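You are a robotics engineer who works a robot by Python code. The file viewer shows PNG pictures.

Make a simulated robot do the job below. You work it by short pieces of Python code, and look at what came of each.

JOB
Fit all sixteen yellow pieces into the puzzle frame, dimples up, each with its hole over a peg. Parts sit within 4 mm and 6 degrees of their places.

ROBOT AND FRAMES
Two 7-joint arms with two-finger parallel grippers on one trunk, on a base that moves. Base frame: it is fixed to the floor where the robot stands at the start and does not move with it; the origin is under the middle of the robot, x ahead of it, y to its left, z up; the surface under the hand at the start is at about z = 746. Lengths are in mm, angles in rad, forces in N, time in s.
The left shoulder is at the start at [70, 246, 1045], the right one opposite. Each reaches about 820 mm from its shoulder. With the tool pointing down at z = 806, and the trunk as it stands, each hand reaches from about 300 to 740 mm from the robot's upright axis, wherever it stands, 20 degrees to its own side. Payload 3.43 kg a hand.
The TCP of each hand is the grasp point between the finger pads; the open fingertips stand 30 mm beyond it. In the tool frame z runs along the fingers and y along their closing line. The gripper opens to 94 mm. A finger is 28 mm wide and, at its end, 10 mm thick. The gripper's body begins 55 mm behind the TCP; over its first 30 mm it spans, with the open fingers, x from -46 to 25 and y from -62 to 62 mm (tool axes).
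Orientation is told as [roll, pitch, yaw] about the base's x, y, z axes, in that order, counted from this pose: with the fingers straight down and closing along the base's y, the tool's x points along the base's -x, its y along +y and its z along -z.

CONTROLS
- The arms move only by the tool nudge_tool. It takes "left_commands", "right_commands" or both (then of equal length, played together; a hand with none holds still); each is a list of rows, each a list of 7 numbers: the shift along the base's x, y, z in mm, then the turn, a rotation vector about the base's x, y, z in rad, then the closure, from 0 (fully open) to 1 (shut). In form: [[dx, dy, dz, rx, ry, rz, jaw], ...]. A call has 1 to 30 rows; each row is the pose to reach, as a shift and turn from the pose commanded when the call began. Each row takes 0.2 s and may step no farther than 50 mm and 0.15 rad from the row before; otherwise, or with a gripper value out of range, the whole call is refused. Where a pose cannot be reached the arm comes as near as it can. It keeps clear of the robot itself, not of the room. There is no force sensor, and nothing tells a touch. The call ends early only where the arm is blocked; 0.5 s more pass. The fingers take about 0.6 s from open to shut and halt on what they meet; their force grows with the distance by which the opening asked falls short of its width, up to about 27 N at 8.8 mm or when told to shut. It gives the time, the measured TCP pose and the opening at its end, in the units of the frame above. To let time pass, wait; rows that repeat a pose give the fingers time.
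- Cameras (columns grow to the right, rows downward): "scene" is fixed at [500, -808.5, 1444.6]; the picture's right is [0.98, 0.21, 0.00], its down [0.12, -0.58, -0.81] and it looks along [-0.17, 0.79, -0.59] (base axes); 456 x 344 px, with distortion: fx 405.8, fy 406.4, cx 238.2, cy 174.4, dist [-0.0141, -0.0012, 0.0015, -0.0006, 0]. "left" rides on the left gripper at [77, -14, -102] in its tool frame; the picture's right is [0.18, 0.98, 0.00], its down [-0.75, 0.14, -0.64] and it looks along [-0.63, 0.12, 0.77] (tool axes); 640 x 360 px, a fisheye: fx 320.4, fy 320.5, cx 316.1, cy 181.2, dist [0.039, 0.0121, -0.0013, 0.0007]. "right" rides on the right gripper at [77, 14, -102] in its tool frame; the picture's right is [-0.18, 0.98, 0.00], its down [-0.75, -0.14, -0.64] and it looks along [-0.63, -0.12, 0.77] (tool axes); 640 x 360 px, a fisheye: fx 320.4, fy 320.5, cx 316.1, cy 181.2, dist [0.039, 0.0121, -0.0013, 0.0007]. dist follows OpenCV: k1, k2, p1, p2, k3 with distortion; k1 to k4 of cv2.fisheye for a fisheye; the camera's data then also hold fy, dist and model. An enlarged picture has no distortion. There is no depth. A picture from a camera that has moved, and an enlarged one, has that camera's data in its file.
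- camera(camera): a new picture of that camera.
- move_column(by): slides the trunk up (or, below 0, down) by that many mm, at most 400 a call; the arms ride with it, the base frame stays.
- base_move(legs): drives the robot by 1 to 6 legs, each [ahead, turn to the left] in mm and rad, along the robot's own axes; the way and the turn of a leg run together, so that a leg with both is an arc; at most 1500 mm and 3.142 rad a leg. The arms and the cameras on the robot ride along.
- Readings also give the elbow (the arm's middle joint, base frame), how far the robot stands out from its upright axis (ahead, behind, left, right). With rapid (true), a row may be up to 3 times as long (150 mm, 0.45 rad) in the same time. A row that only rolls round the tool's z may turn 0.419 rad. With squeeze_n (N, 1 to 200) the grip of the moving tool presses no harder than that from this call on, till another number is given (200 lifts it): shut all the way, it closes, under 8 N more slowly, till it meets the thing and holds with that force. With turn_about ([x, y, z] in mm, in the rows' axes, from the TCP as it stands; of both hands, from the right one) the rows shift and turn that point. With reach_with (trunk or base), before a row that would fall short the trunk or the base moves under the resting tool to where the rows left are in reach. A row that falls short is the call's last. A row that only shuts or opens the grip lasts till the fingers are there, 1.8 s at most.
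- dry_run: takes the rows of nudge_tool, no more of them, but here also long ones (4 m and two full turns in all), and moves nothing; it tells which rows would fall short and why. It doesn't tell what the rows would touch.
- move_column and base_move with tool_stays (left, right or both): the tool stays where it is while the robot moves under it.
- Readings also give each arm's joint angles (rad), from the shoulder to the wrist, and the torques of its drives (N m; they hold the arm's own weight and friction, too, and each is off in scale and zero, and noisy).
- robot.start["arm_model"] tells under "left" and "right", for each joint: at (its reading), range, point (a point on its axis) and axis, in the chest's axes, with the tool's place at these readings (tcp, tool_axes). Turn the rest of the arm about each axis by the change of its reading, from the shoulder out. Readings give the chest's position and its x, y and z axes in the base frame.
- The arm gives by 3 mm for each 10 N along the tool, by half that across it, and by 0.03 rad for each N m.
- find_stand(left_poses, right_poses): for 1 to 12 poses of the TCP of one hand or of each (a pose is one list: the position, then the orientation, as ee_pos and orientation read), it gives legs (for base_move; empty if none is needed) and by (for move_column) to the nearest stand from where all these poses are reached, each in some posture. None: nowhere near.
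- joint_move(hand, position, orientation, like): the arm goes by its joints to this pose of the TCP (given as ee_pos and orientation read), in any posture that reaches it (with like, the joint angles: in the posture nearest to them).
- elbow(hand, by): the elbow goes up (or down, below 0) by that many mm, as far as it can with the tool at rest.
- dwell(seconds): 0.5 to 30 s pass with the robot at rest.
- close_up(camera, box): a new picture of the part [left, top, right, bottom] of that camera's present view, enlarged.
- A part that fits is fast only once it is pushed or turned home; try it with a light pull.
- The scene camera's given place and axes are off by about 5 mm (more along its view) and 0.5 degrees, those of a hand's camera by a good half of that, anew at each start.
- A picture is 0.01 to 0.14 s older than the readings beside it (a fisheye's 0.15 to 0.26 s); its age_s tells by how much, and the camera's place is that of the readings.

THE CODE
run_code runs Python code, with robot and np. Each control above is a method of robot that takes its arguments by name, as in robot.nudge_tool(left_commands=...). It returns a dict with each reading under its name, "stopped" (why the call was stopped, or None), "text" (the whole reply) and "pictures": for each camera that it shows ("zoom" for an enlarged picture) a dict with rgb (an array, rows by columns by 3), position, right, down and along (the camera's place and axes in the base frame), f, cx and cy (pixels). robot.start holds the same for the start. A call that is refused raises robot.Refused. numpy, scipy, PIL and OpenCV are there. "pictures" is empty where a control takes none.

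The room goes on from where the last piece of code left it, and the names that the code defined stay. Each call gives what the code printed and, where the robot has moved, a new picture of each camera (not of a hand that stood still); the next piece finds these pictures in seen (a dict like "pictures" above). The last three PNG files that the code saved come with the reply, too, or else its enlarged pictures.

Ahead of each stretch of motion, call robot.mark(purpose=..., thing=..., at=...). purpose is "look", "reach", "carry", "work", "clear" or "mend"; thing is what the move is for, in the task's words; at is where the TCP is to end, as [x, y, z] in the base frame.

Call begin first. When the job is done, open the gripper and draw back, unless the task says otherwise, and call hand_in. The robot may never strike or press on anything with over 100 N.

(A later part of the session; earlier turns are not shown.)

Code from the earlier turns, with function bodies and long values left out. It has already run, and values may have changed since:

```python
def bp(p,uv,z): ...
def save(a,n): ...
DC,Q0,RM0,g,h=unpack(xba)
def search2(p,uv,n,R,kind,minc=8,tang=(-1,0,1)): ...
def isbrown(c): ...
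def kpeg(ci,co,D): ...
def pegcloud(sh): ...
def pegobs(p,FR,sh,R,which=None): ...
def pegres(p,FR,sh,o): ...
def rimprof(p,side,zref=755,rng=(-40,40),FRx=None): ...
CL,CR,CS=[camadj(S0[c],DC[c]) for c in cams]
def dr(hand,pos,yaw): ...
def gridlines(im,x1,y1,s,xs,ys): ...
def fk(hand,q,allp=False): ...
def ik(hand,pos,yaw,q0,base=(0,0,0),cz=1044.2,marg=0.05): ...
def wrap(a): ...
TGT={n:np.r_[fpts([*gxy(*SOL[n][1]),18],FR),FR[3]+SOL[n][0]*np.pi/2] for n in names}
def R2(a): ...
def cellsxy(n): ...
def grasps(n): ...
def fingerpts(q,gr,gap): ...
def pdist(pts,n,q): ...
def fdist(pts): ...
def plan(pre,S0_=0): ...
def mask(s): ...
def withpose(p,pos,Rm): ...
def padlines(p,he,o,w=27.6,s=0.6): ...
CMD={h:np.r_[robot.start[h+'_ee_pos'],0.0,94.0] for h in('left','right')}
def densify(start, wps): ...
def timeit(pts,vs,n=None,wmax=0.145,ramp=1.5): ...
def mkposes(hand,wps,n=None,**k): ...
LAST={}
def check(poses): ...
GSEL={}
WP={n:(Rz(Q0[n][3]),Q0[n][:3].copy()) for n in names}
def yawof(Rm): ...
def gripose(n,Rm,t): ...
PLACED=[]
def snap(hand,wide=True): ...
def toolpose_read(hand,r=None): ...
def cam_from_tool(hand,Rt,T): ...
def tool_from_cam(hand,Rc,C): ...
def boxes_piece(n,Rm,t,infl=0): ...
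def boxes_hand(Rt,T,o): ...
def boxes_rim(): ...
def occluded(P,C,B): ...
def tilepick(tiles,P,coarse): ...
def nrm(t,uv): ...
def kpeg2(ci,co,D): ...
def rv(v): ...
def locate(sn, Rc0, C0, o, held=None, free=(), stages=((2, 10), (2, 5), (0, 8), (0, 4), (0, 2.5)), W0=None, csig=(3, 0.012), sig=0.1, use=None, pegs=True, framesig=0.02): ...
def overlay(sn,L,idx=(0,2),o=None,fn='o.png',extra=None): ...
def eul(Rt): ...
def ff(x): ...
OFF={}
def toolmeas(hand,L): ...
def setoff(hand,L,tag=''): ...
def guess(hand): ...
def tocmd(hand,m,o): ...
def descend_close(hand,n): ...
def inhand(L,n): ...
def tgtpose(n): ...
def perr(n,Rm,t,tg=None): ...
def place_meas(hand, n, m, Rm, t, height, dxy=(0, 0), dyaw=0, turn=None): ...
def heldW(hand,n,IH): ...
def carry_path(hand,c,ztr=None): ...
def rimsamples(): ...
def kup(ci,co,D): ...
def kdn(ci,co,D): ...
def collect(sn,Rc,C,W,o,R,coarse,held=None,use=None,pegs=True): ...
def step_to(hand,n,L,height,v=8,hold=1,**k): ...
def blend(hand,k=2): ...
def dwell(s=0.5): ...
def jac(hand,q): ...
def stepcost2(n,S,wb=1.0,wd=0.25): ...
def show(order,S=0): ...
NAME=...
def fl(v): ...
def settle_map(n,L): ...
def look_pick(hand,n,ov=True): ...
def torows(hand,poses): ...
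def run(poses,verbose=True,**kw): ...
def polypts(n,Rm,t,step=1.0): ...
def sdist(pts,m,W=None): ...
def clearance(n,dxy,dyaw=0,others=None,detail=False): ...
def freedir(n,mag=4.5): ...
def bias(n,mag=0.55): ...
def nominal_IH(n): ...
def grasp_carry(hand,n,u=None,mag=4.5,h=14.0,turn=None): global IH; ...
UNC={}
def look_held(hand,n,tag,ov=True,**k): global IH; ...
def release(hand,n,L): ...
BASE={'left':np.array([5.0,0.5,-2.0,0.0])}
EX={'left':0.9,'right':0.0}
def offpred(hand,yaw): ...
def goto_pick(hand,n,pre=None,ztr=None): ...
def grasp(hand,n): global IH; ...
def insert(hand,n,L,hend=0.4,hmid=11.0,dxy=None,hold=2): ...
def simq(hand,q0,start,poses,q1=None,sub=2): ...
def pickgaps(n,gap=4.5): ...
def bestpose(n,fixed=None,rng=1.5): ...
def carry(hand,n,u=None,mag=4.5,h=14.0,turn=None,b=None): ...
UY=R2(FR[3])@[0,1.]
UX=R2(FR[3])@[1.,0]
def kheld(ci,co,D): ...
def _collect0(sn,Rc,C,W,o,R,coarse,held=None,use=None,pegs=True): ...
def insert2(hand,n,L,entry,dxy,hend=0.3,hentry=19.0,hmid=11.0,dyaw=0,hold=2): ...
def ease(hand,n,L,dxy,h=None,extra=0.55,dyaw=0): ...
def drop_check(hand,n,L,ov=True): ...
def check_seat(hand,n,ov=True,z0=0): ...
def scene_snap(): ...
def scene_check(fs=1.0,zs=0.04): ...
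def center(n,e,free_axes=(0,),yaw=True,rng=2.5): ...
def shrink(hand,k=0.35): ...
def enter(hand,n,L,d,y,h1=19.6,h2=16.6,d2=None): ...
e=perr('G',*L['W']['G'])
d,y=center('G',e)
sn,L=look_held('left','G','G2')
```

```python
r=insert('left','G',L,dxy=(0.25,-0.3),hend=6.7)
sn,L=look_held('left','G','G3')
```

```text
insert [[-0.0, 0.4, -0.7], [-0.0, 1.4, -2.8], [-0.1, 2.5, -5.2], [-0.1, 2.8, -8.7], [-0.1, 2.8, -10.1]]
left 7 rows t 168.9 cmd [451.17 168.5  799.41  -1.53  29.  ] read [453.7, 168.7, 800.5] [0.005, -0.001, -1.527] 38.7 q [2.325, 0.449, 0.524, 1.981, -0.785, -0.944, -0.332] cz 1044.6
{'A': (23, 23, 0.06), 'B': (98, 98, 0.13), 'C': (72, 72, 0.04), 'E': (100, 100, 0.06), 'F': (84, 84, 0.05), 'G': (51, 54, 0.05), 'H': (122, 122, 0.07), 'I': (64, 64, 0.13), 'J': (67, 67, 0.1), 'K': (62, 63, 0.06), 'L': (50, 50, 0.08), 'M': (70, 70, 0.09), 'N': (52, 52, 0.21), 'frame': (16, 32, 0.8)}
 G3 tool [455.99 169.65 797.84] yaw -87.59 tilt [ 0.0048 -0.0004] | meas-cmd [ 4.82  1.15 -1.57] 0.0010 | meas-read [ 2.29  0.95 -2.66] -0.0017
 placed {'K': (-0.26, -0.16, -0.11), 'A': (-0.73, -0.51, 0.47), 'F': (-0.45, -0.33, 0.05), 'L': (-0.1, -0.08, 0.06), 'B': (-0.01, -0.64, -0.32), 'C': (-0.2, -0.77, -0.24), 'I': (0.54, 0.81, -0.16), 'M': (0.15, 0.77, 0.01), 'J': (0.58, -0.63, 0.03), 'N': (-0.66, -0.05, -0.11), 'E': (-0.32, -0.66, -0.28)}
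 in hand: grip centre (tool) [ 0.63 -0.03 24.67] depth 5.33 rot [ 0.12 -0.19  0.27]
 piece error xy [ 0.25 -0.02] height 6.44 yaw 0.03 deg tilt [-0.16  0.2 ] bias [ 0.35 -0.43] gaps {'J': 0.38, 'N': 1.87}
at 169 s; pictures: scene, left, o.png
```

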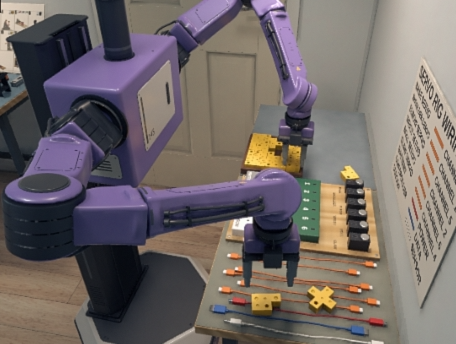

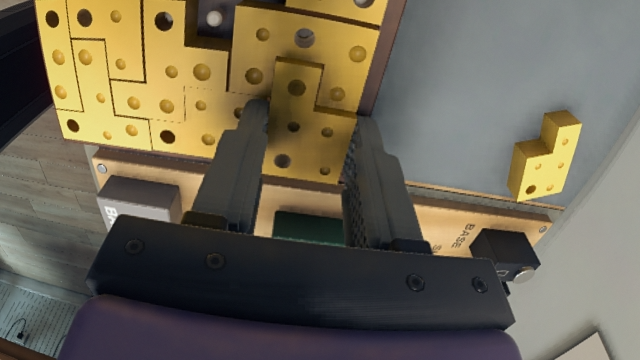

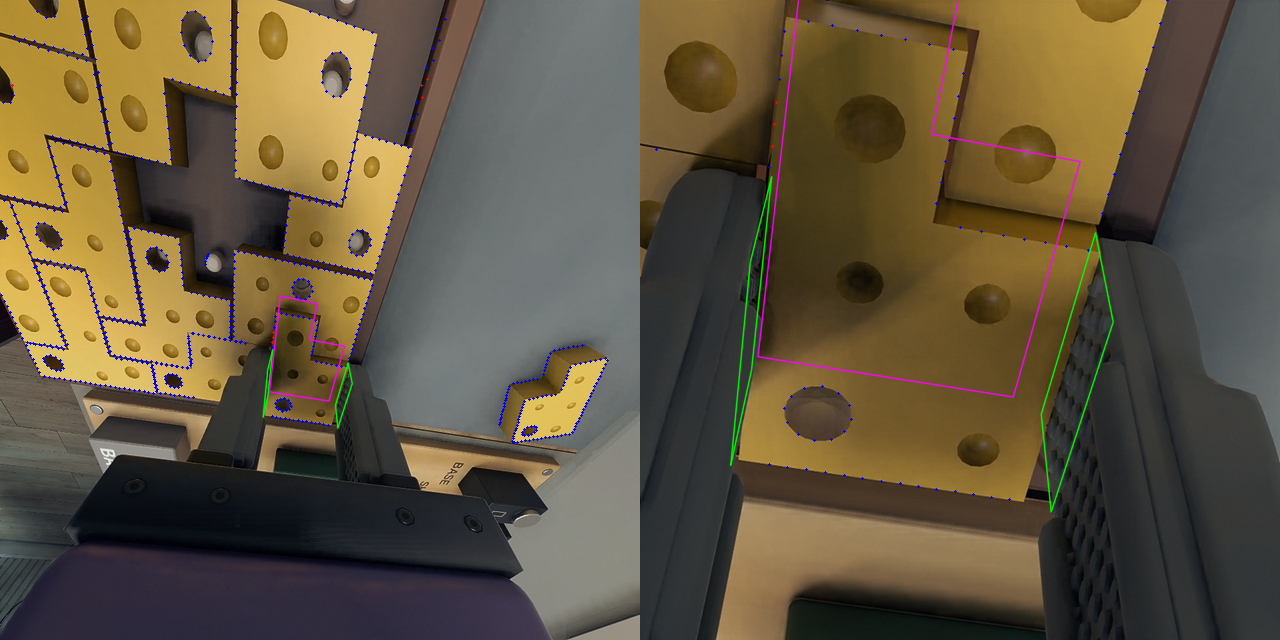

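```python
sn,L,ok=drop_check('left','G',L,ov=False); print(ok, gripose('H',*WP['H']),GSEL['H'])
if ok:
    r=goto_pick('left','H')
    sn,L,ok=look_pick('left','H')
```

```text
{'A': (20, 20, 0.06), 'B': (98, 98, 0.13), 'C': (72, 72, 0.04), 'E': (100, 100, 0.06), 'F': (84, 84, 0.05), 'G': (85, 86, 0.06), 'H': (122, 122, 0.08), 'I': (63, 63, 0.14), 'J': (94, 94, 0.11), 'K': (61, 62, 0.06), 'L': (49, 49, 0.08), 'M': (70, 70, 0.11), 'N': (49, 49, 0.22), 'frame': (18, 32, 0.72)}
 Grel tool [456.04 169.47 797.46] yaw -87.58 tilt [ 0.0047 -0.0003] | meas-cmd [ 4.88  0.96 -1.94] 0.0010 | meas-read [ 2.34  0.87 -3.04] -0.0016
 released: xy [ 0.36 -0.09] height 0.00 yaw 0.05 tilt [-0.06  0.  ]
True [615.6068959  180.32192988 779.05668637  -1.11123121] {'k': 3, 'c': array([10., 22.]), 'w': 39.0, 'ov': 21.5, 'off': 5.9999999999999964, 'u': -22.0, 'offy': 1.9999999999999964, 'pick': 0, 'place': 2304, 'y1': -1.111231213446768, 'y2': 0.03675298226489687, 'cost': 0.20239920978558318, 'drop': True}
left 10 rows t 171.8 cmd [611.24 178.94 799.56  -1.11  48.  ] read [614.3, 179.8, 799.9] [0.002, 0.004, -1.107] 47.9 q [2.0, 0.25, 0.583, 1.197, -0.414, -1.223, -0.279] cz 1044.6
{'G': (29, 29, 0.04), 'H': (92, 100, 0.04), 'J': (13, 13, 0.05), 'frame': (2, 20, 1.27)}
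 Hpick tool [615.82 180.33 799.  ] yaw -63.62 tilt [0.0019 0.0037] | meas-cmd [ 4.58  1.39 -0.56] -0.0012 | meas-read [ 1.52  0.53 -0.9 ] -0.0034
 piece moved [ 0.2 -0.1  0. ] -0.02
at 172 s; pictures: scene, left, o.png
```

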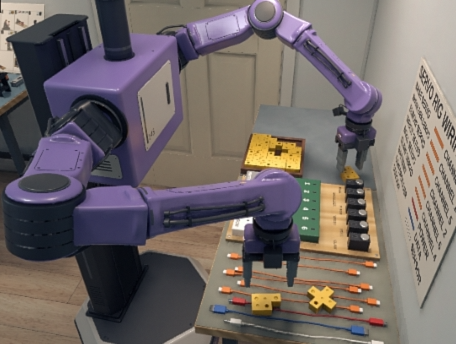

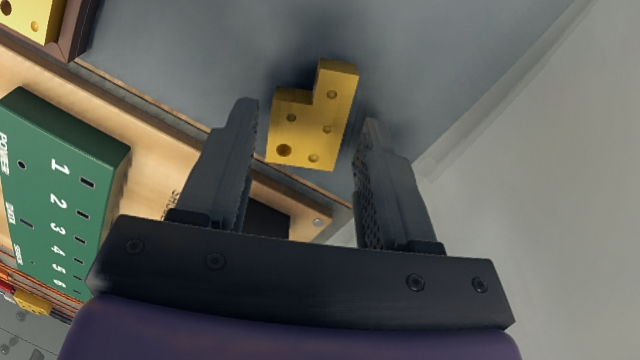

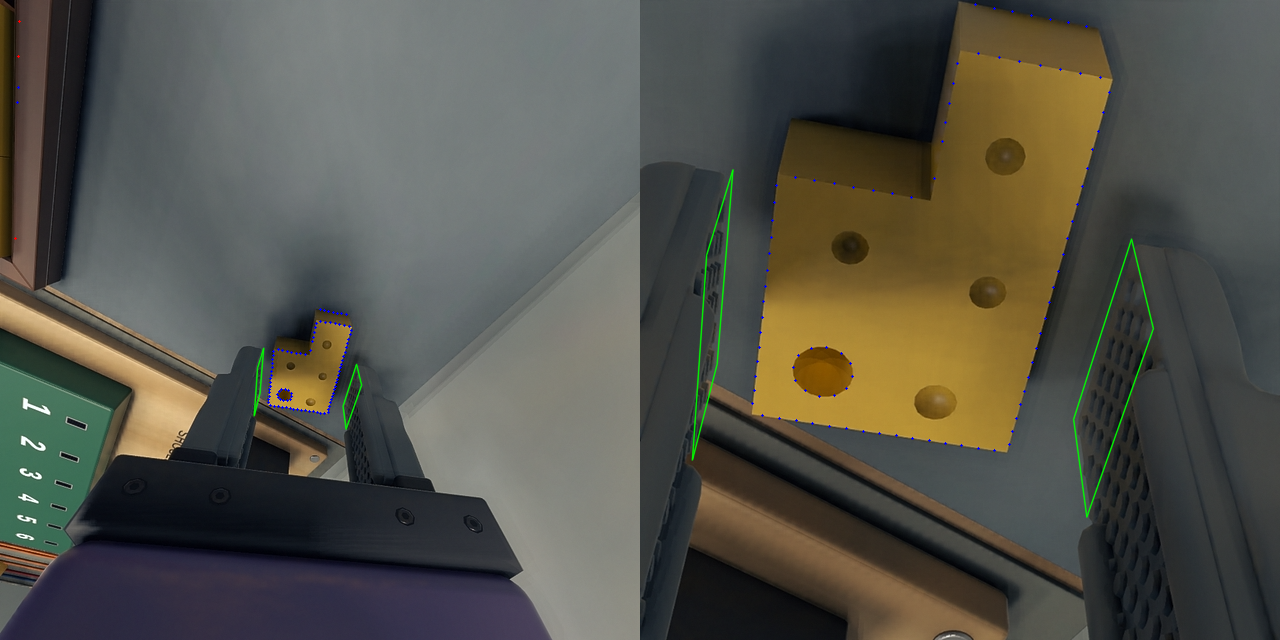

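```python
OFF['left'][2]=-2.0
grasp('left','H'); r=carry('left','H',b=(-0.2,0.5))
sn,L=look_held('left','H','H1')
```

```text
grip 38.8 of 39.0
 free side 60 clearance 3.4
left 15 rows t 176.6 cmd [396.89 305.99 806.43   0.04  29.  ] read [398.6, 306.8, 806.3] [-0.001, 0.001, 0.037] 38.8 q [2.69, 0.412, -0.051, 2.203, -0.538, -0.639, 0.59] cz 1044.9
{'A': (100, 100, 0.13), 'B': (98, 98, 0.14), 'C': (51, 51, 0.03), 'D': (82, 84, 0.11), 'E': (54, 54, 0.06), 'F': (84, 84, 0.03), 'G': (86, 86, 0.11), 'H': (61, 61, 0.05), 'I': (10, 10, 0.04), 'J': (100, 100, 0.13), 'K': (84, 84, 0.06), 'L': (66, 66, 0.04), 'M': (24, 24, 0.06), 'N': (86, 86, 0.17), 'frame': (56, 79, 0.32)}
 H1 tool [401.11 307.35 804.74] yaw 2.00 tilt [0.0001 0.0007] | meas-cmd [ 4.22  1.36 -1.69] -0.0038 | meas-read [ 2.51  0.55 -1.56] -0.0020
 placed {'K': (-0.23, -0.17, -0.11), 'A': (-0.69, -0.54, 0.43), 'F': (-0.43, -0.35, 0.04), 'L': (-0.02, -0.06, 0.01), 'B': (0.02, -0.65, -0.37), 'C': (-0.18, -0.78, -0.22), 'D': (-0.84, -0.7, 0.19), 'M': (0.21, 0.77, 0.02), 'J': (0.64, -0.61, -0.0), 'N': (-0.64, -0.07, -0.11), 'E': (-0.29, -0.66, -0.29), 'G': (0.38, -0.17, -0.02)}
 in hand: grip centre (tool) [ 1.66 -0.1  23.51] depth 6.49 rot [ 0.3  -0.11  0.  ]
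 piece error xy [0.5  4.85] height 14.50 yaw -0.10 deg tilt [-0.08  0.29] bias [0.01 0.55] gaps {'L': 1.66, 'D': 2.54, 'I': 4.98}
at 177 s; pictures: scene, left, o.png
```

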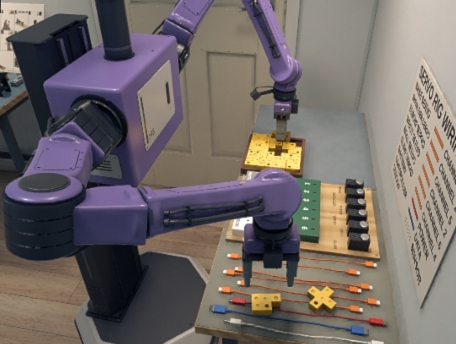

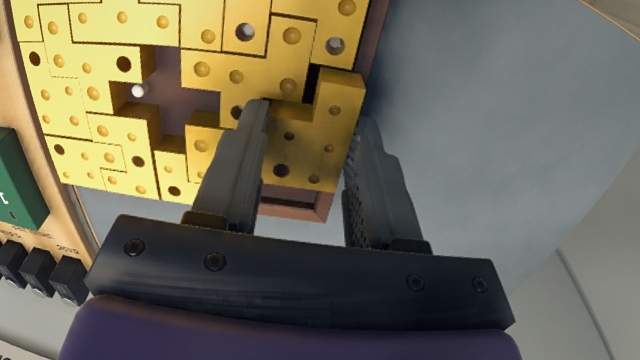

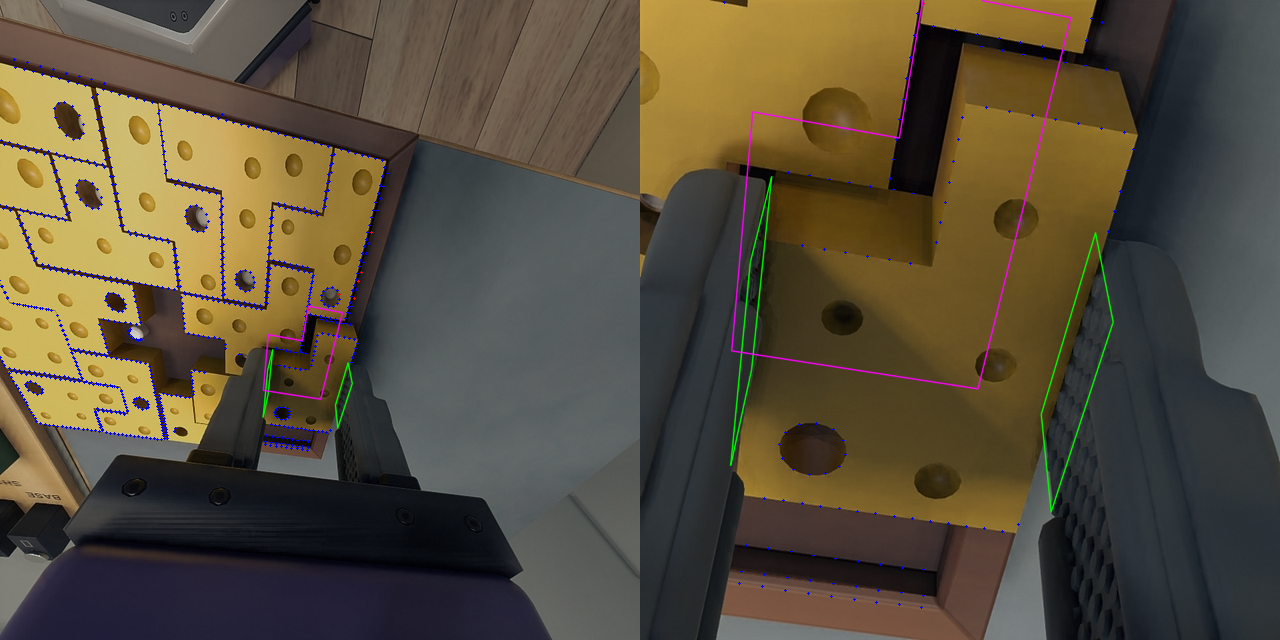

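```python
shrink('left',0.5)
r=insert('left','H',L,dxy=(-0.1,0.5),hend=7.7)
sn,L=look_held('left','H','H2')
```

```text
insert [[-0.1, -0.8, -0.7], [-0.3, -2.7, -2.4], [-0.5, -4.0, -5.1], [-0.5, -4.0, -6.9]]
left 6 rows t 177.9 cmd [396.42 301.95 799.53   0.04  29.  ] read [397.4, 303.6, 800.0] [0.0, 0.001, 0.035] 38.8 q [2.669, 0.398, -0.044, 2.208, -0.55, -0.607, 0.595] cz 1044.9
{'A': (100, 100, 0.12), 'B': (98, 98, 0.16), 'C': (51, 51, 0.04), 'D': (77, 77, 0.13), 'E': (53, 53, 0.05), 'F': (84, 84, 0.03), 'G': (65, 65, 0.1), 'H': (52, 52, 0.06), 'I': (6, 6, 0.05), 'J': (80, 80, 0.1), 'K': (84, 84, 0.06), 'L': (58, 58, 0.05), 'M': (18, 18, 0.04), 'N': (86, 86, 0.16), 'frame': (46, 79, 0.21)}
 H2 tool [399.81 303.71 798.33] yaw 1.97 tilt [-0.0004  0.0003] | meas-cmd [ 3.39  1.77 -1.2 ] -0.0053 | meas-read [ 2.41  0.11 -1.67] -0.0006
 placed {'K': (-0.22, -0.15, -0.12), 'A': (-0.67, -0.52, 0.41), 'F': (-0.41, -0.33, 0.04), 'L': (0.0, -0.05, -0.01), 'B': (0.04, -0.64, -0.38), 'C': (-0.16, -0.76, -0.23), 'D': (-0.82, -0.68, 0.21), 'M': (0.24, 0.76, 0.0), 'J': (0.66, -0.62, -0.01), 'N': (-0.62, -0.08, -0.11), 'E': (-0.28, -0.66, -0.29), 'G': (0.4, -0.18, -0.06)}
 in hand: grip centre (tool) [ 1.67 -0.11 23.5 ] depth 6.50 rot [ 0.3 -0.1  0. ]
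 piece error xy [-0.79  1.19] height 8.10 yaw -0.14 deg tilt [-0.1   0.32] bias [0.01 0.55] gaps {'L': 0.2, 'D': 1.09, 'I': 1.35}
at 178 s; pictures: scene, left, o.png
```

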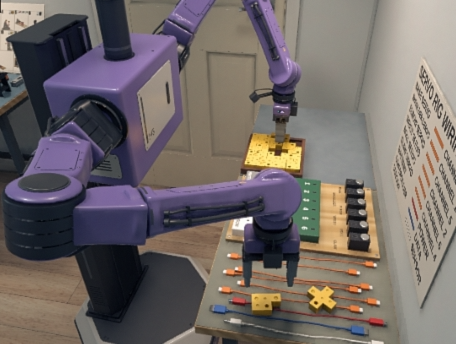

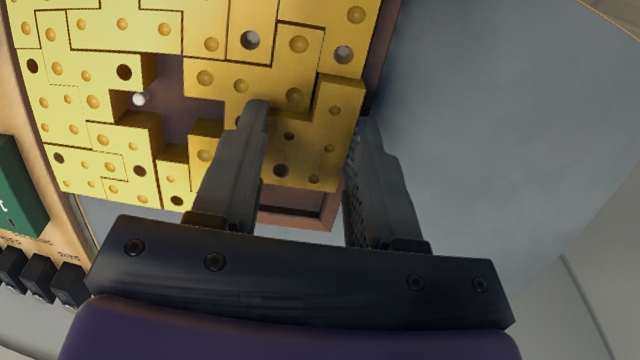

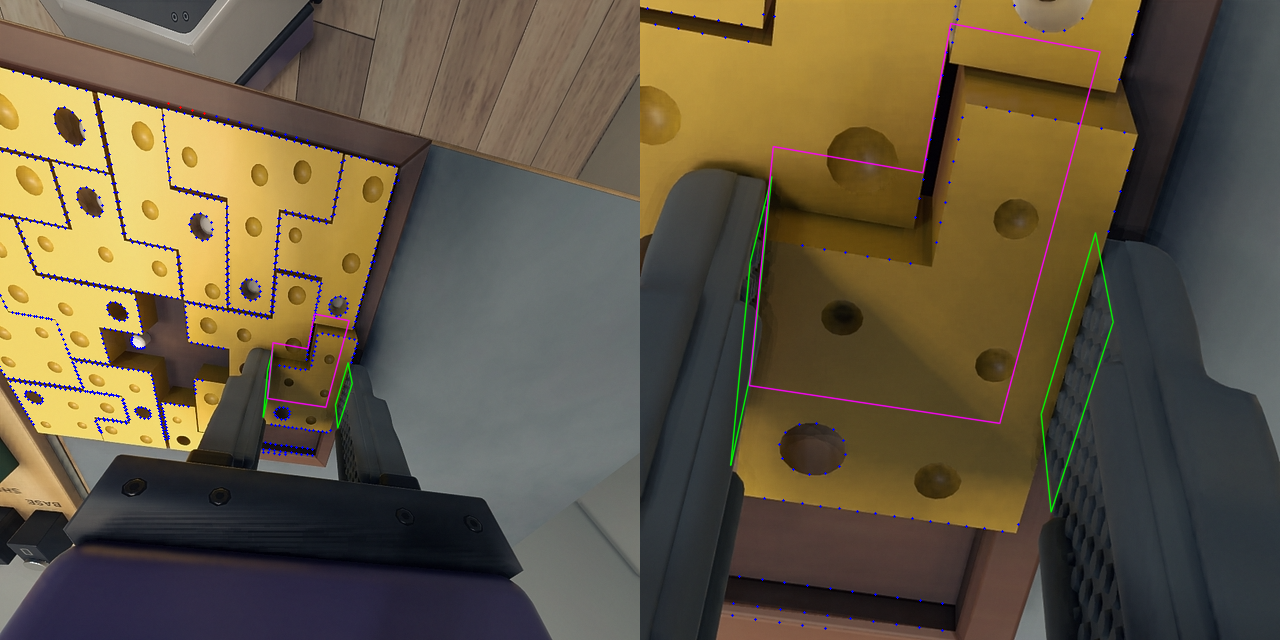

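```python
ease('left','H',L,(-0.2,0.45),h=7.6,extra=0.3)
sn,L=look_held('left','H','H3',ov=False); save(np.zeros((8,8,3),np.uint8),'n.png')
```

```text
step [ 0.897 -1.048 -0.502  0.002]
left 3 rows t 178.6 cmd [397.31 300.9  799.03   0.04  29.  ] read [398.7, 301.8, 800.2] [0.0, 0.002, 0.045] 38.8 q [2.662, 0.393, -0.038, 2.203, -0.543, -0.606, 0.606] cz 1044.9
{'A': (100, 100, 0.14), 'B': (98, 98, 0.16), 'C': (50, 50, 0.04), 'D': (83, 84, 0.11), 'E': (52, 52, 0.06), 'F': (84, 84, 0.03), 'G': (66, 66, 0.09), 'H': (49, 52, 0.05), 'I': (5, 5, 0.04), 'J': (80, 80, 0.11), 'K': (84, 84, 0.05), 'L': (51, 51, 0.06), 'M': (18, 18, 0.04), 'N': (86, 86, 0.15), 'frame': (42, 70, 0.16)}
 H3 tool [400.51 302.57 797.31] yaw 2.44 tilt [-0.0005  0.0011] | meas-cmd [ 3.2   1.67 -1.72] 0.0004 | meas-read [ 1.81  0.77 -2.89] -0.0025
 placed {'K': (-0.18, -0.14, -0.12), 'A': (-0.62, -0.5, 0.4), 'F': (-0.39, -0.33, 0.02), 'L': (-0.08, -0.04, 0.14), 'B': (0.06, -0.64, -0.38), 'C': (-0.14, -0.75, -0.24), 'D': (-0.77, -0.67, 0.2), 'M': (0.27, 0.76, -0.0), 'J': (0.68, -0.62, -0.02), 'N': (-0.61, -0.08, -0.11), 'E': (-0.26, -0.65, -0.3), 'G': (0.4, -0.19, -0.07)}
 in hand: grip centre (tool) [ 1.71 -0.12 23.43] depth 6.57 rot [ 0.22 -0.06 -0.04]
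 piece error xy [-0.2   0.09] height 7.14 yaw 0.37 deg tilt [-0.01  0.25] bias [0.01 0.55] gaps {'L': 0.94, 'D': 1.55, 'I': 0.31}
at 179 s; pictures: scene, n.png
```

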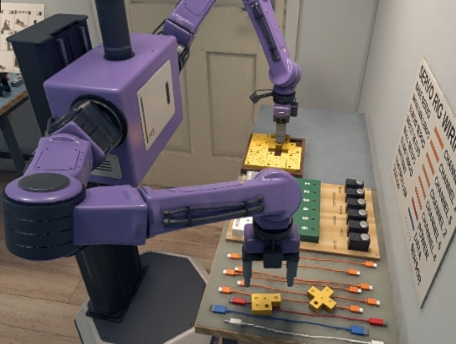

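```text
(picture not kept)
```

```python
def drop_check(hand,n,L,ov=True,up=0.0):
    o=release(hand,n,L); o[2]+=up; run({hand:np.array([o,o])},verbose=False)
    return check_seat(hand,n,ov)
sn,L,ok=drop_check('left','H',L,up=0.9); print(ok)
print('room corner',bp(CL,np.array([[432.,86.],[440.,40.],[447,5]]),0))
```

```text
{'A': (100, 100, 0.14), 'B': (98, 98, 0.18), 'C': (51, 51, 0.03), 'D': (83, 84, 0.1), 'E': (53, 53, 0.06), 'F': (84, 84, 0.03), 'G': (68, 68, 0.13), 'H': (78, 86, 0.08), 'I': (10, 16, 0.55), 'J': (78, 78, 0.1), 'K': (84, 84, 0.06), 'L': (73, 73, 0.13), 'M': (12, 12, 0.04), 'N': (86, 86, 0.15), 'frame': (61, 83, 0.14)}
 Hrel tool [401.87 301.92 798.22] yaw 2.45 tilt [-0.0004  0.0004] | meas-cmd [ 4.55  1.02 -1.71] 0.0007 | meas-read [ 1.87  0.72 -1.98] -0.0022
 released: xy [ 0.18 -0.61] height -0.09 yaw 0.43 tilt [-0.09  0.2 ]
True
room corner [[709.3933839  956.8968864    0.        ]
 [522.69529521 921.21381252   0.        ]
 [389.72866158 902.33155502   0.        ]]
at 180 s; pictures: scene, left, o.png
```

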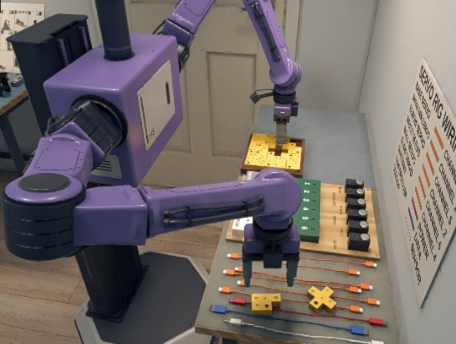

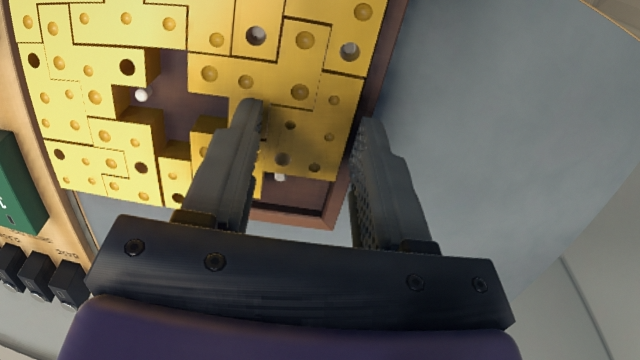

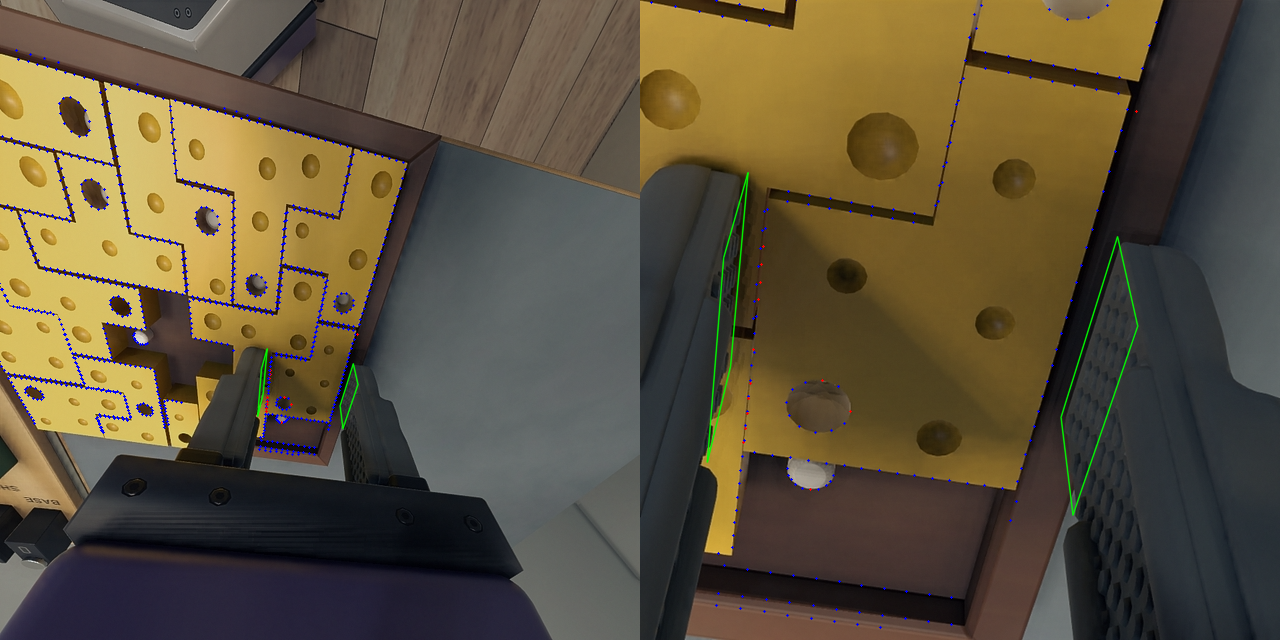

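```python
UNC['I']=0.6; UNC['L']=0.4
snr=snap('right'); Lr=locate(snr,*guess('right'),71,free=['O']); print(Lr['st']); setoff('right',Lr,'O0b'); print(Lr['W']['O'][1]-WP['O'][1])
GSEL['O'].update(y1=wrap(yawof(WP['O'][0])-np.pi/2),y2=wrap(TGT['O'][3]-np.pi/2))
if GSEL['O']['y2']>0: GSEL['O']['y2']-=2*np.pi
print(np.degrees([GSEL['O']['y1'],GSEL['O']['y2']]),GSEL['P'])
BASE['right']=OFF['right'].copy()
gO=gripose('O',*WP['O']); c=tocmd('right',gO,68); c[2]+=19
a=CMD['left'].copy(); up=a+[0,0,40,0,0]; pk=np.array([390,450,960,0.0,70])
pl=mkposes('left',[(up,18,20),(pk,42,0)]); N=len(pl)
pr=mkposes('right',[(c,14,0)],N-2); pr=np.vstack([pr,c,c])
ps={'left':pl,'right':pr}; t=check(ps); print(t,N)
if t.startswith('every'):
    robot.mark(purpose='reach',thing=NAME['O'],at=fl(gO))
    r=run(ps)
    sn,L,ok=look_pick('right','O')
```

```text
{'O': (94, 109, 0.07), 'P': (113, 117, 0.1)}
 O0b tool [ 453.65 -303.96  842.87] yaw -77.30 tilt [-0.0023  0.0025] | meas-cmd [ 1.75 -0.3  -2.13] -0.0029 | meas-read [ 2.15  0.14 -1.73] -0.0021
[-0.04683352  0.01795892 -0.00024519]
[ -77.13173033 -177.89420923] {'k': 0, 'c': array([ 0., 20.]), 'w': 59.0, 'ov': 19.0, 'off': 0.0, 'u': 0.0, 'offy': 0.0, 'pick': 0, 'place': 2818, 'y1': -0.5850093015842872, 'y2': 0.03675298226489687, 'cost': 0.1210881141924592, 'drop': True}
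every row is in reach 8
left 8 rows t 182.0 cmd [390. 450. 960.   0.  70.] read [391.1, 449.5, 962.0] [0.0, -0.004, 0.003] 69.6 q [2.962, 0.117, -0.555, 1.976, 0.3, -1.112, -0.262] cz 1044.7
right 8 rows t 182.0 cmd [ 450.16 -303.36  800.28   -1.34   68.  ] read [448.7, -303.5, 801.3] [-0.001, 0.002, -1.347] 68.6 q [2.133, 1.138, 0.771, 2.005, 1.25, 1.452, -1.454] cz 1044.7
{'O': (86, 109, 0.07), 'P': (112, 116, 0.08)}
 Opick tool [ 451.45 -303.71  798.49] yaw -77.27 tilt [-0.0029  0.0014] | meas-cmd [ 1.29 -0.35 -1.79] -0.0053 | meas-read [ 2.75 -0.21 -2.81] -0.0015
 piece moved [-0.1   0.01 -0.  ] 0.01
at 182 s; pictures: scene, right, left, o.png
```

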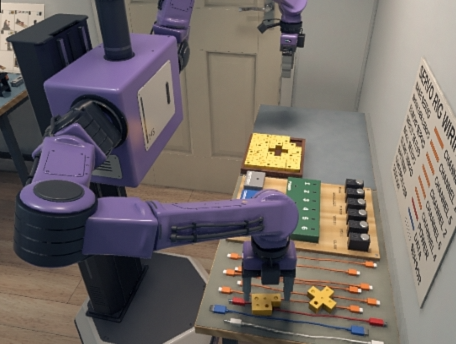

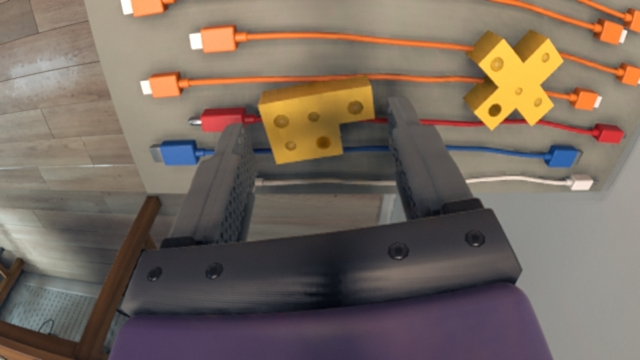

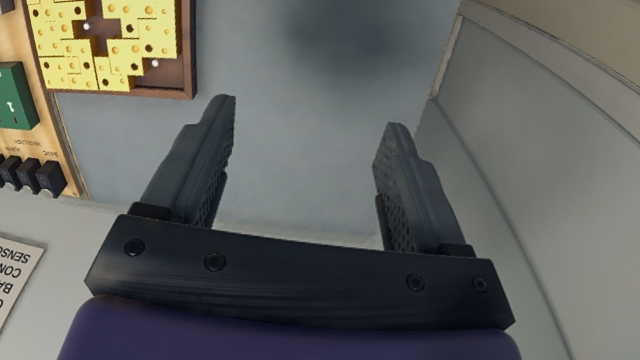

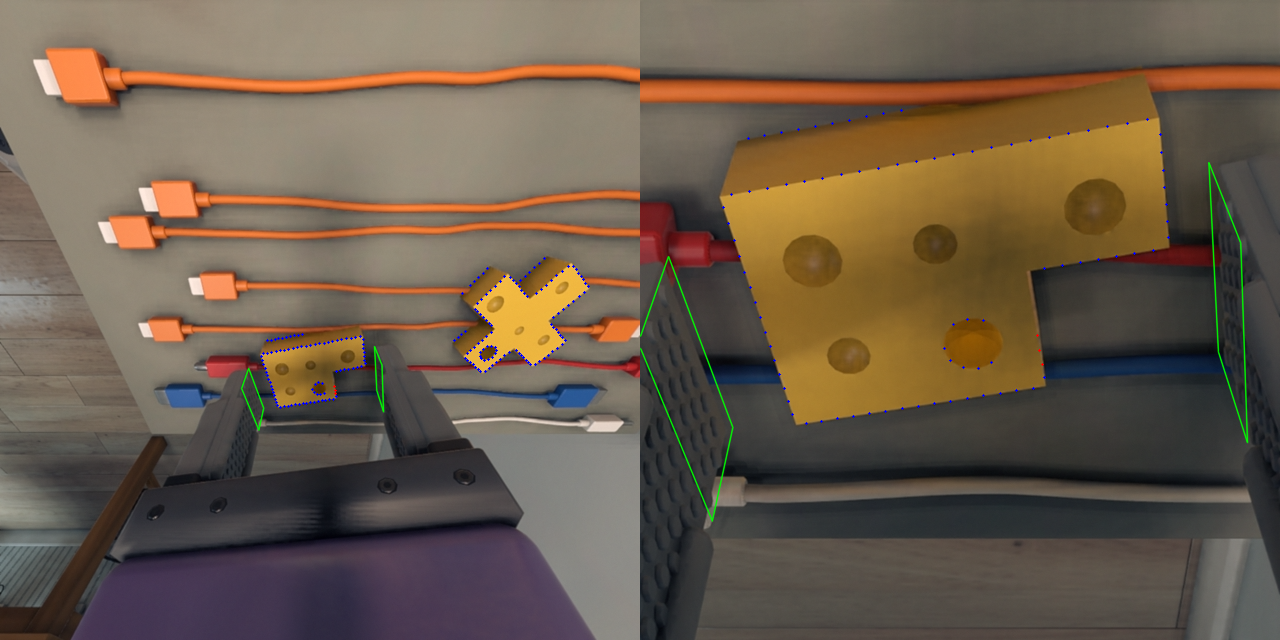

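```python
OFF['right'][2]=-2.2; DEPTH=5.8
grasp('right','O')
snr=snap('right'); Lr=locate(snr,*guess('right'),59,held='O'); print(Lr['st']); setoff('right',Lr,'Ogrip'); IH=inhand(Lr,'O')
tg=tgtpose('O'); m=CMD['right'][:4]+OFF['right']
mt=place_meas('right','O',m,*Lr['W']['O'],7,turn=GSEL['O']['y2']-GSEL['O']['y1']); print(mt)
robot.mark(purpose='carry',thing=NAME['O'],at=fl(mt))
c=CMD['right']+[0,0,70,0,0]
r=run({'right':mkposes('right',[(c,22,0)])})
pre={k:LAST[k] for k in('robot x, y, heading','right_ee_pos','right_orientation','left_ee_pos','left_orientation')}
r=robot.base_move(legs=[[0,0.5]]); print(r['text']); LAST.clear(); LAST.update(r)
```

```text
grip 58.4 of 59.0
{'O': (76, 90, 0.06), 'P': (111, 116, 0.09)}
 Ogrip tool [ 451.29 -304.15  780.15] yaw -76.93 tilt [-0.0029  0.0023] | meas-cmd [ 0.78 -0.85 -1.21] -0.0018 | meas-read [ 3.19  1.95 -2.45] -0.0016
 in hand: grip centre (tool) [ 0.1  -0.01 25.17] depth 4.83 rot [ 0.05 -0.12 -0.11]
[456.13815917 294.1789788  798.88259841  -3.10670748]
right 5 rows t 185.1 cmd [ 450.51 -303.3   851.35   -1.34   49.  ] read [450.9, -305.9, 853.2] [-0.002, 0.003, -1.339] 58.3 q [2.262, 1.155, 0.78, 2.016, 1.279, 1.593, -1.543] cz 1044.7
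t: 187.3
left_ee_pos: [127.6, 583.6, 961.0]
left_orientation: [-0.002, -0.003, 0.502]
left_grip_width: 69.6
left_joint angles: [2.962, 0.117, -0.555, 1.977, 0.298, -1.11, -0.262]
left_joint torques: [9.3, -4.44, 0.2, -8.11, 0.07, 0.02, 0.13]
left_elbow: [-14.7, 329.4, 1320.3]
right_ee_pos: [540.4, -52.2, 853.2]
right_orientation: [-0.003, 0.002, -0.839]
right_grip_width: 58.3
right_joint angles: [2.262, 1.154, 0.78, 2.016, 1.281, 1.593, -1.541]
right_joint torques: [12.04, -5.41, 8.43, -1.8, 0.01, 0.02, -0.02]
right_elbow: [405.1, -351.3, 1115.9]
trunk travel left (down, up): [-625.0, 215.0]
robot x, y, heading: [0.3, -1.3, 0.499]
stands out: [503.0, 272.0, 507.0, 579.0]
chest position: [-0.0, 0.5, 1044.7]
chest axes: [[0.8775, 0.4796, -0.0001], [-0.4796, 0.8775, -0.0004], [-0.0001, 0.0004, 1.0]]
at 187 s; pictures: scene, right, left, 870_zoom.png, 871_zoom.png, 872_zoom.png
```

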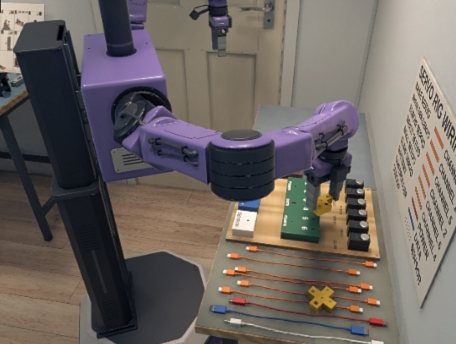

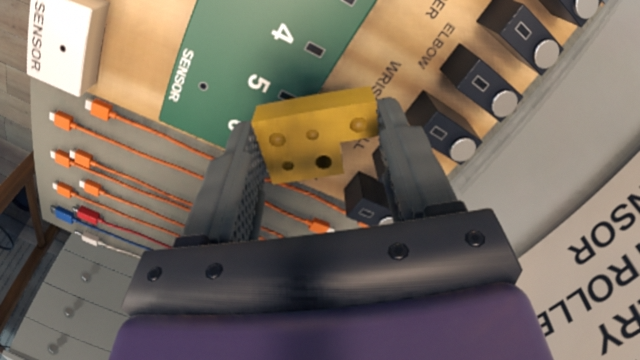

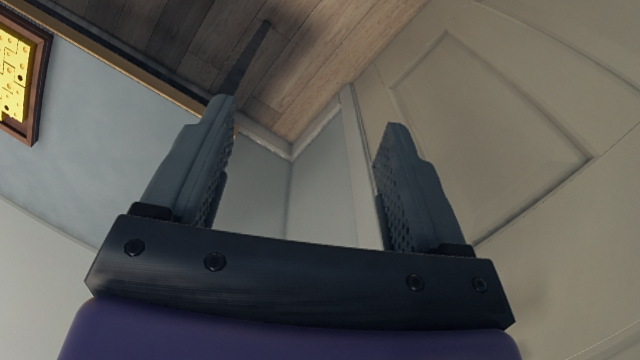

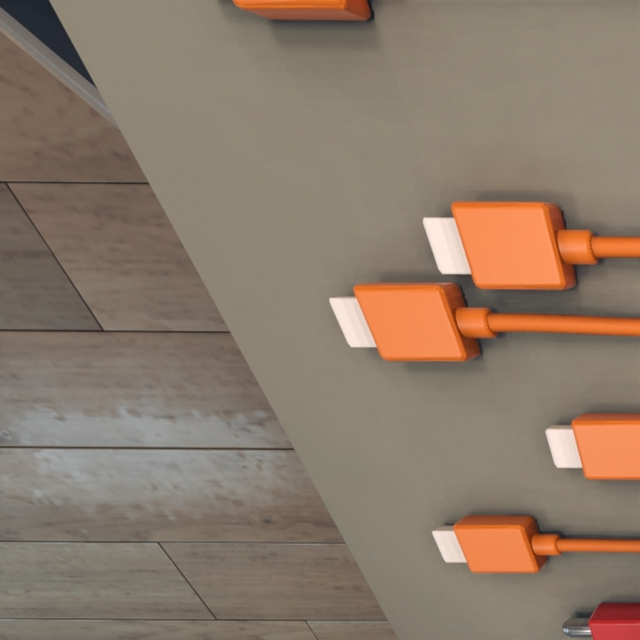

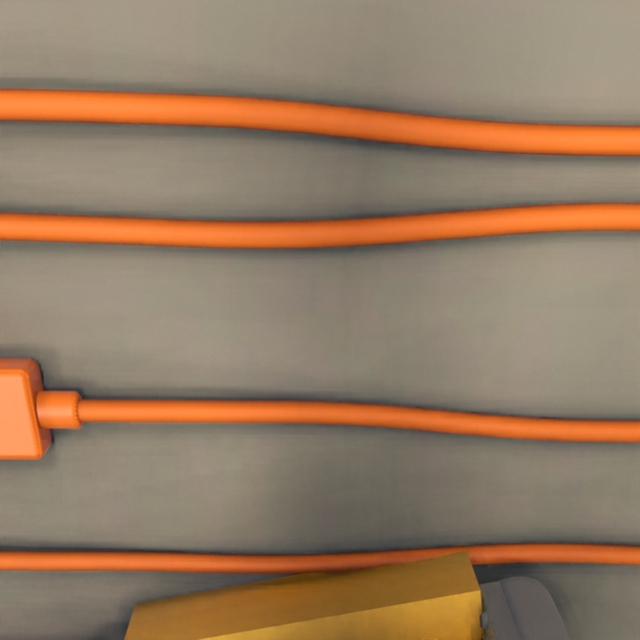

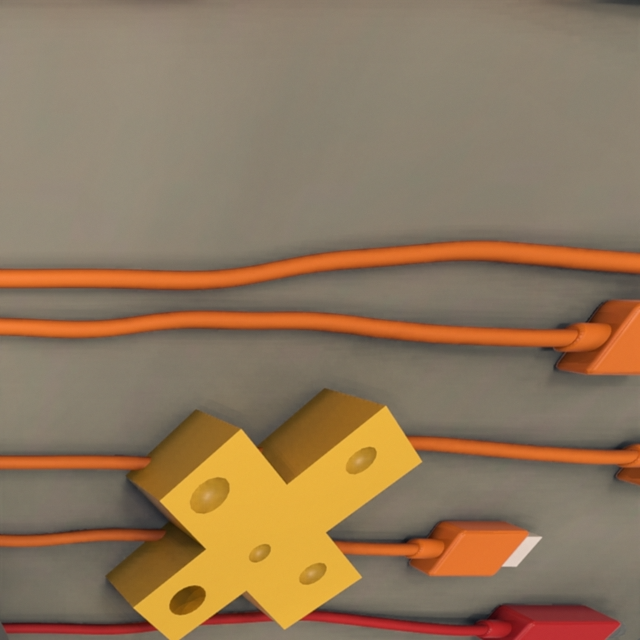

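```python
HEAD=0.5
for h in CMD:
    CMD[h][:2]=R2(0.5)@CMD[h][:2]; CMD[h][3]+=0.5
BASE['right']=np.array([1.5,-0.9,-1.7,-0.003]); OFF['right']=BASE['right'].copy()
m=CMD['right'][:4]+OFF['right']; W=heldW('right','O',IH)
u=(UX+UY)/np.sqrt(2)
mt=place_meas('right','O',m,*W['O'],24,dxy=u*7,turn=-2.27); c=tocmd('right',mt,CMD['right'][4]); print(c)
ov=c.copy(); ov[:2]+=u*4; ov[2]+=20
p=np.vstack([mkposes('right',[(ov,42,12),(c,10,0)]),c,c]); t=check({'right':p}); print(t)
if t.startswith('every'):
    r=run({'right':p})
    sn,L=look_held('right','O','O1',csig=(5,0.015),stages=((2,16),(2,10),(2,5),(0,8),(0,4),(0,2.5)))
```

```text
[459.49813527 300.33639747 817.58779728  -3.1036989   49.        ]
every row is in reach
right 21 rows t 191.5 cmd [459.5  300.34 817.59  -3.1   49.  ] read [461.1, 297.5, 817.6] [-0.004, 0.004, -3.099] 58.3 q [1.751, 0.028, 1.187, 1.152, 1.44, 1.55, 1.047] cz 1044.7
{'B': (24, 24, 0.31), 'G': (86, 86, 0.17), 'H': (38, 39, 0.13), 'I': (23, 23, 0.23), 'J': (83, 83, 0.15), 'L': (38, 38, 0.11), 'M': (32, 33, 0.13), 'N': (54, 54, 0.16), 'O': (88, 90, 0.08), 'frame': (39, 46, 0.71)}
 O1 tool [463.55 297.9  816.2 ] yaw -177.64 tilt [-0.0053  0.0042] | meas-cmd [ 4.06 -2.44 -1.39] 0.0033 | meas-read [ 2.45  0.4  -1.4 ] -0.0014
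 placed {'L': (0.13, -0.02, 0.07), 'B': (0.09, -0.52, -0.4), 'I': (1.0, 0.51, 0.82), 'M': (0.43, 0.72, -0.04), 'J': (0.82, -0.63, -0.14), 'N': (-0.42, -0.14, -0.14), 'G': (0.57, -0.27, -0.03), 'H': (0.22, -0.42, 0.59)}
 in hand: grip centre (tool) [ 0.17  0.07 25.03] depth 4.97 rot [-0.04  0.08 -0.18]
 piece error xy [7.6  3.69] height 24.44 yaw 0.44 deg tilt [-0.31 -0.28] bias [0.33 0.44] gaps {'I': 3.59, 'M': 3.7}
at 192 s; pictures: scene, right, o.png
```

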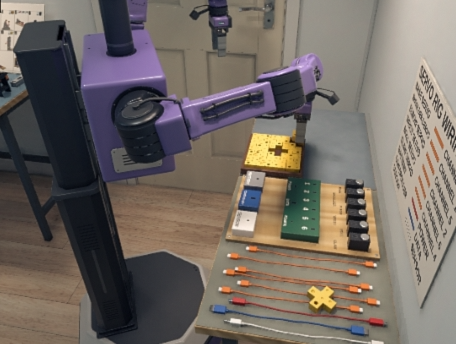

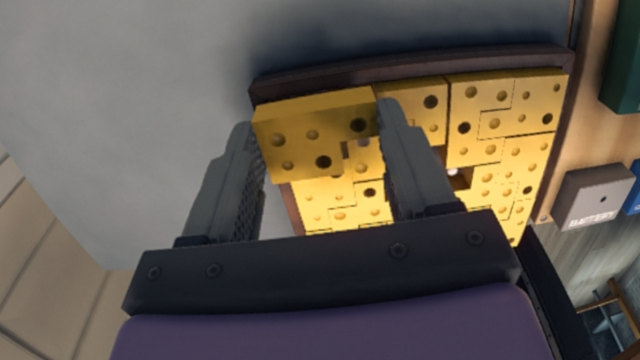

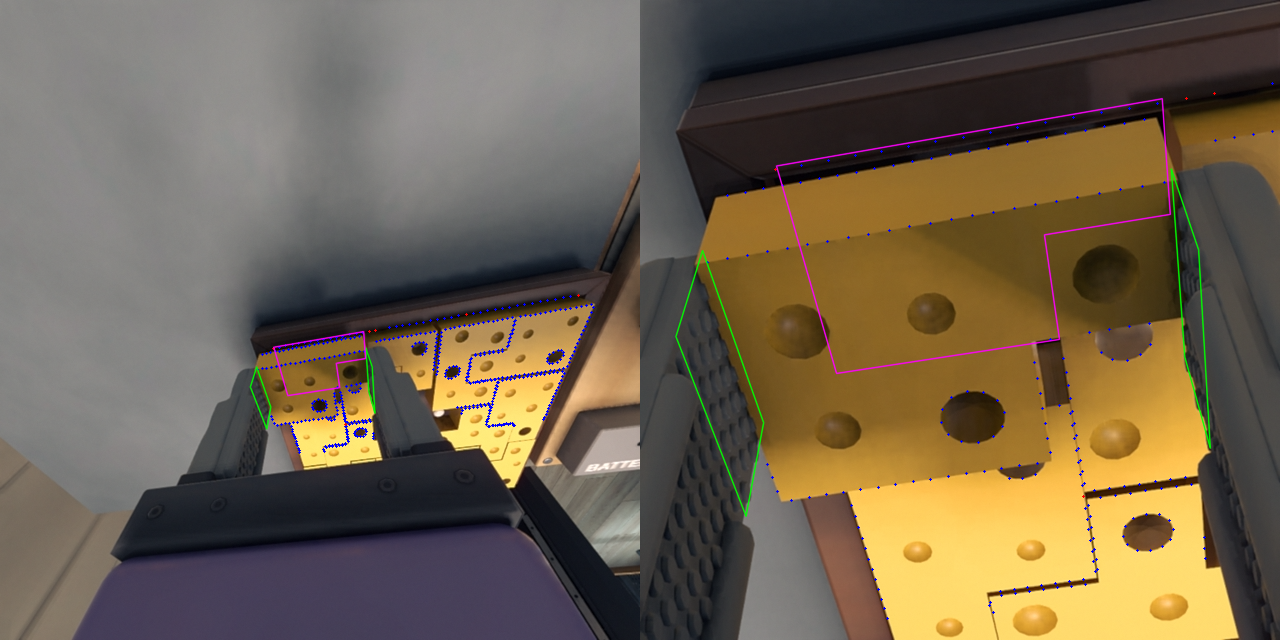

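```python
m,_=toolmeas('right',L); f=lambda h,b:tocmd('right',place_meas('right','O',m,*L['W']['O'],h,dxy=np.array(b,float)),CMD['right'][4])
p=mkposes('right',[(f(19.5,(4.0,2.8)),5,1),(f(12.3,(1.9,1.7)),4,0)],ramp=0.8)
r=run({'right':np.vstack([p,p[-1],p[-1]])})
sn,L=look_held('right','O','O2')
```

```text
right 6 rows t 192.8 cmd [453.77 298.32 805.45  -3.11  49.  ] read [453.8, 297.3, 807.4] [-0.006, 0.003, -3.106] 58.3 q [1.733, 0.031, 1.182, 1.173, 1.431, 1.529, 1.084] cz 1044.7
{'B': (18, 18, 0.51), 'G': (86, 86, 0.17), 'H': (35, 35, 0.17), 'I': (26, 26, 0.25), 'J': (86, 86, 0.14), 'L': (27, 27, 0.15), 'M': (35, 36, 0.13), 'N': (45, 45, 0.13), 'O': (83, 90, 0.07), 'frame': (44, 46, 0.38)}
 O2 tool [458.72 296.83 805.18] yaw -178.11 tilt [-0.0054  0.0046] | meas-cmd [ 4.95 -1.5  -0.27] 0.0026 | meas-read [ 4.92 -0.47 -2.22] -0.0027
 placed {'L': (0.25, 0.02, 0.12), 'B': (0.24, -0.49, -0.42), 'I': (1.14, 0.54, 0.82), 'M': (0.59, 0.7, -0.07), 'J': (0.94, -0.66, -0.18), 'N': (-0.34, -0.14, -0.11), 'G': (0.66, -0.28, -0.06), 'H': (0.36, -0.39, 0.57)}
 in hand: grip centre (tool) [ 0.21  0.1  24.95] depth 5.05 rot [ 0.05  0.09 -0.14]
 piece error xy [2.86 2.66] height 13.51 yaw -0.08 deg tilt [-0.34 -0.38] bias [0.33 0.44] gaps {'I': 2.78, 'M': 2.87, 'H': 3.41}
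at 193 s; pictures: scene, right, o.png
```

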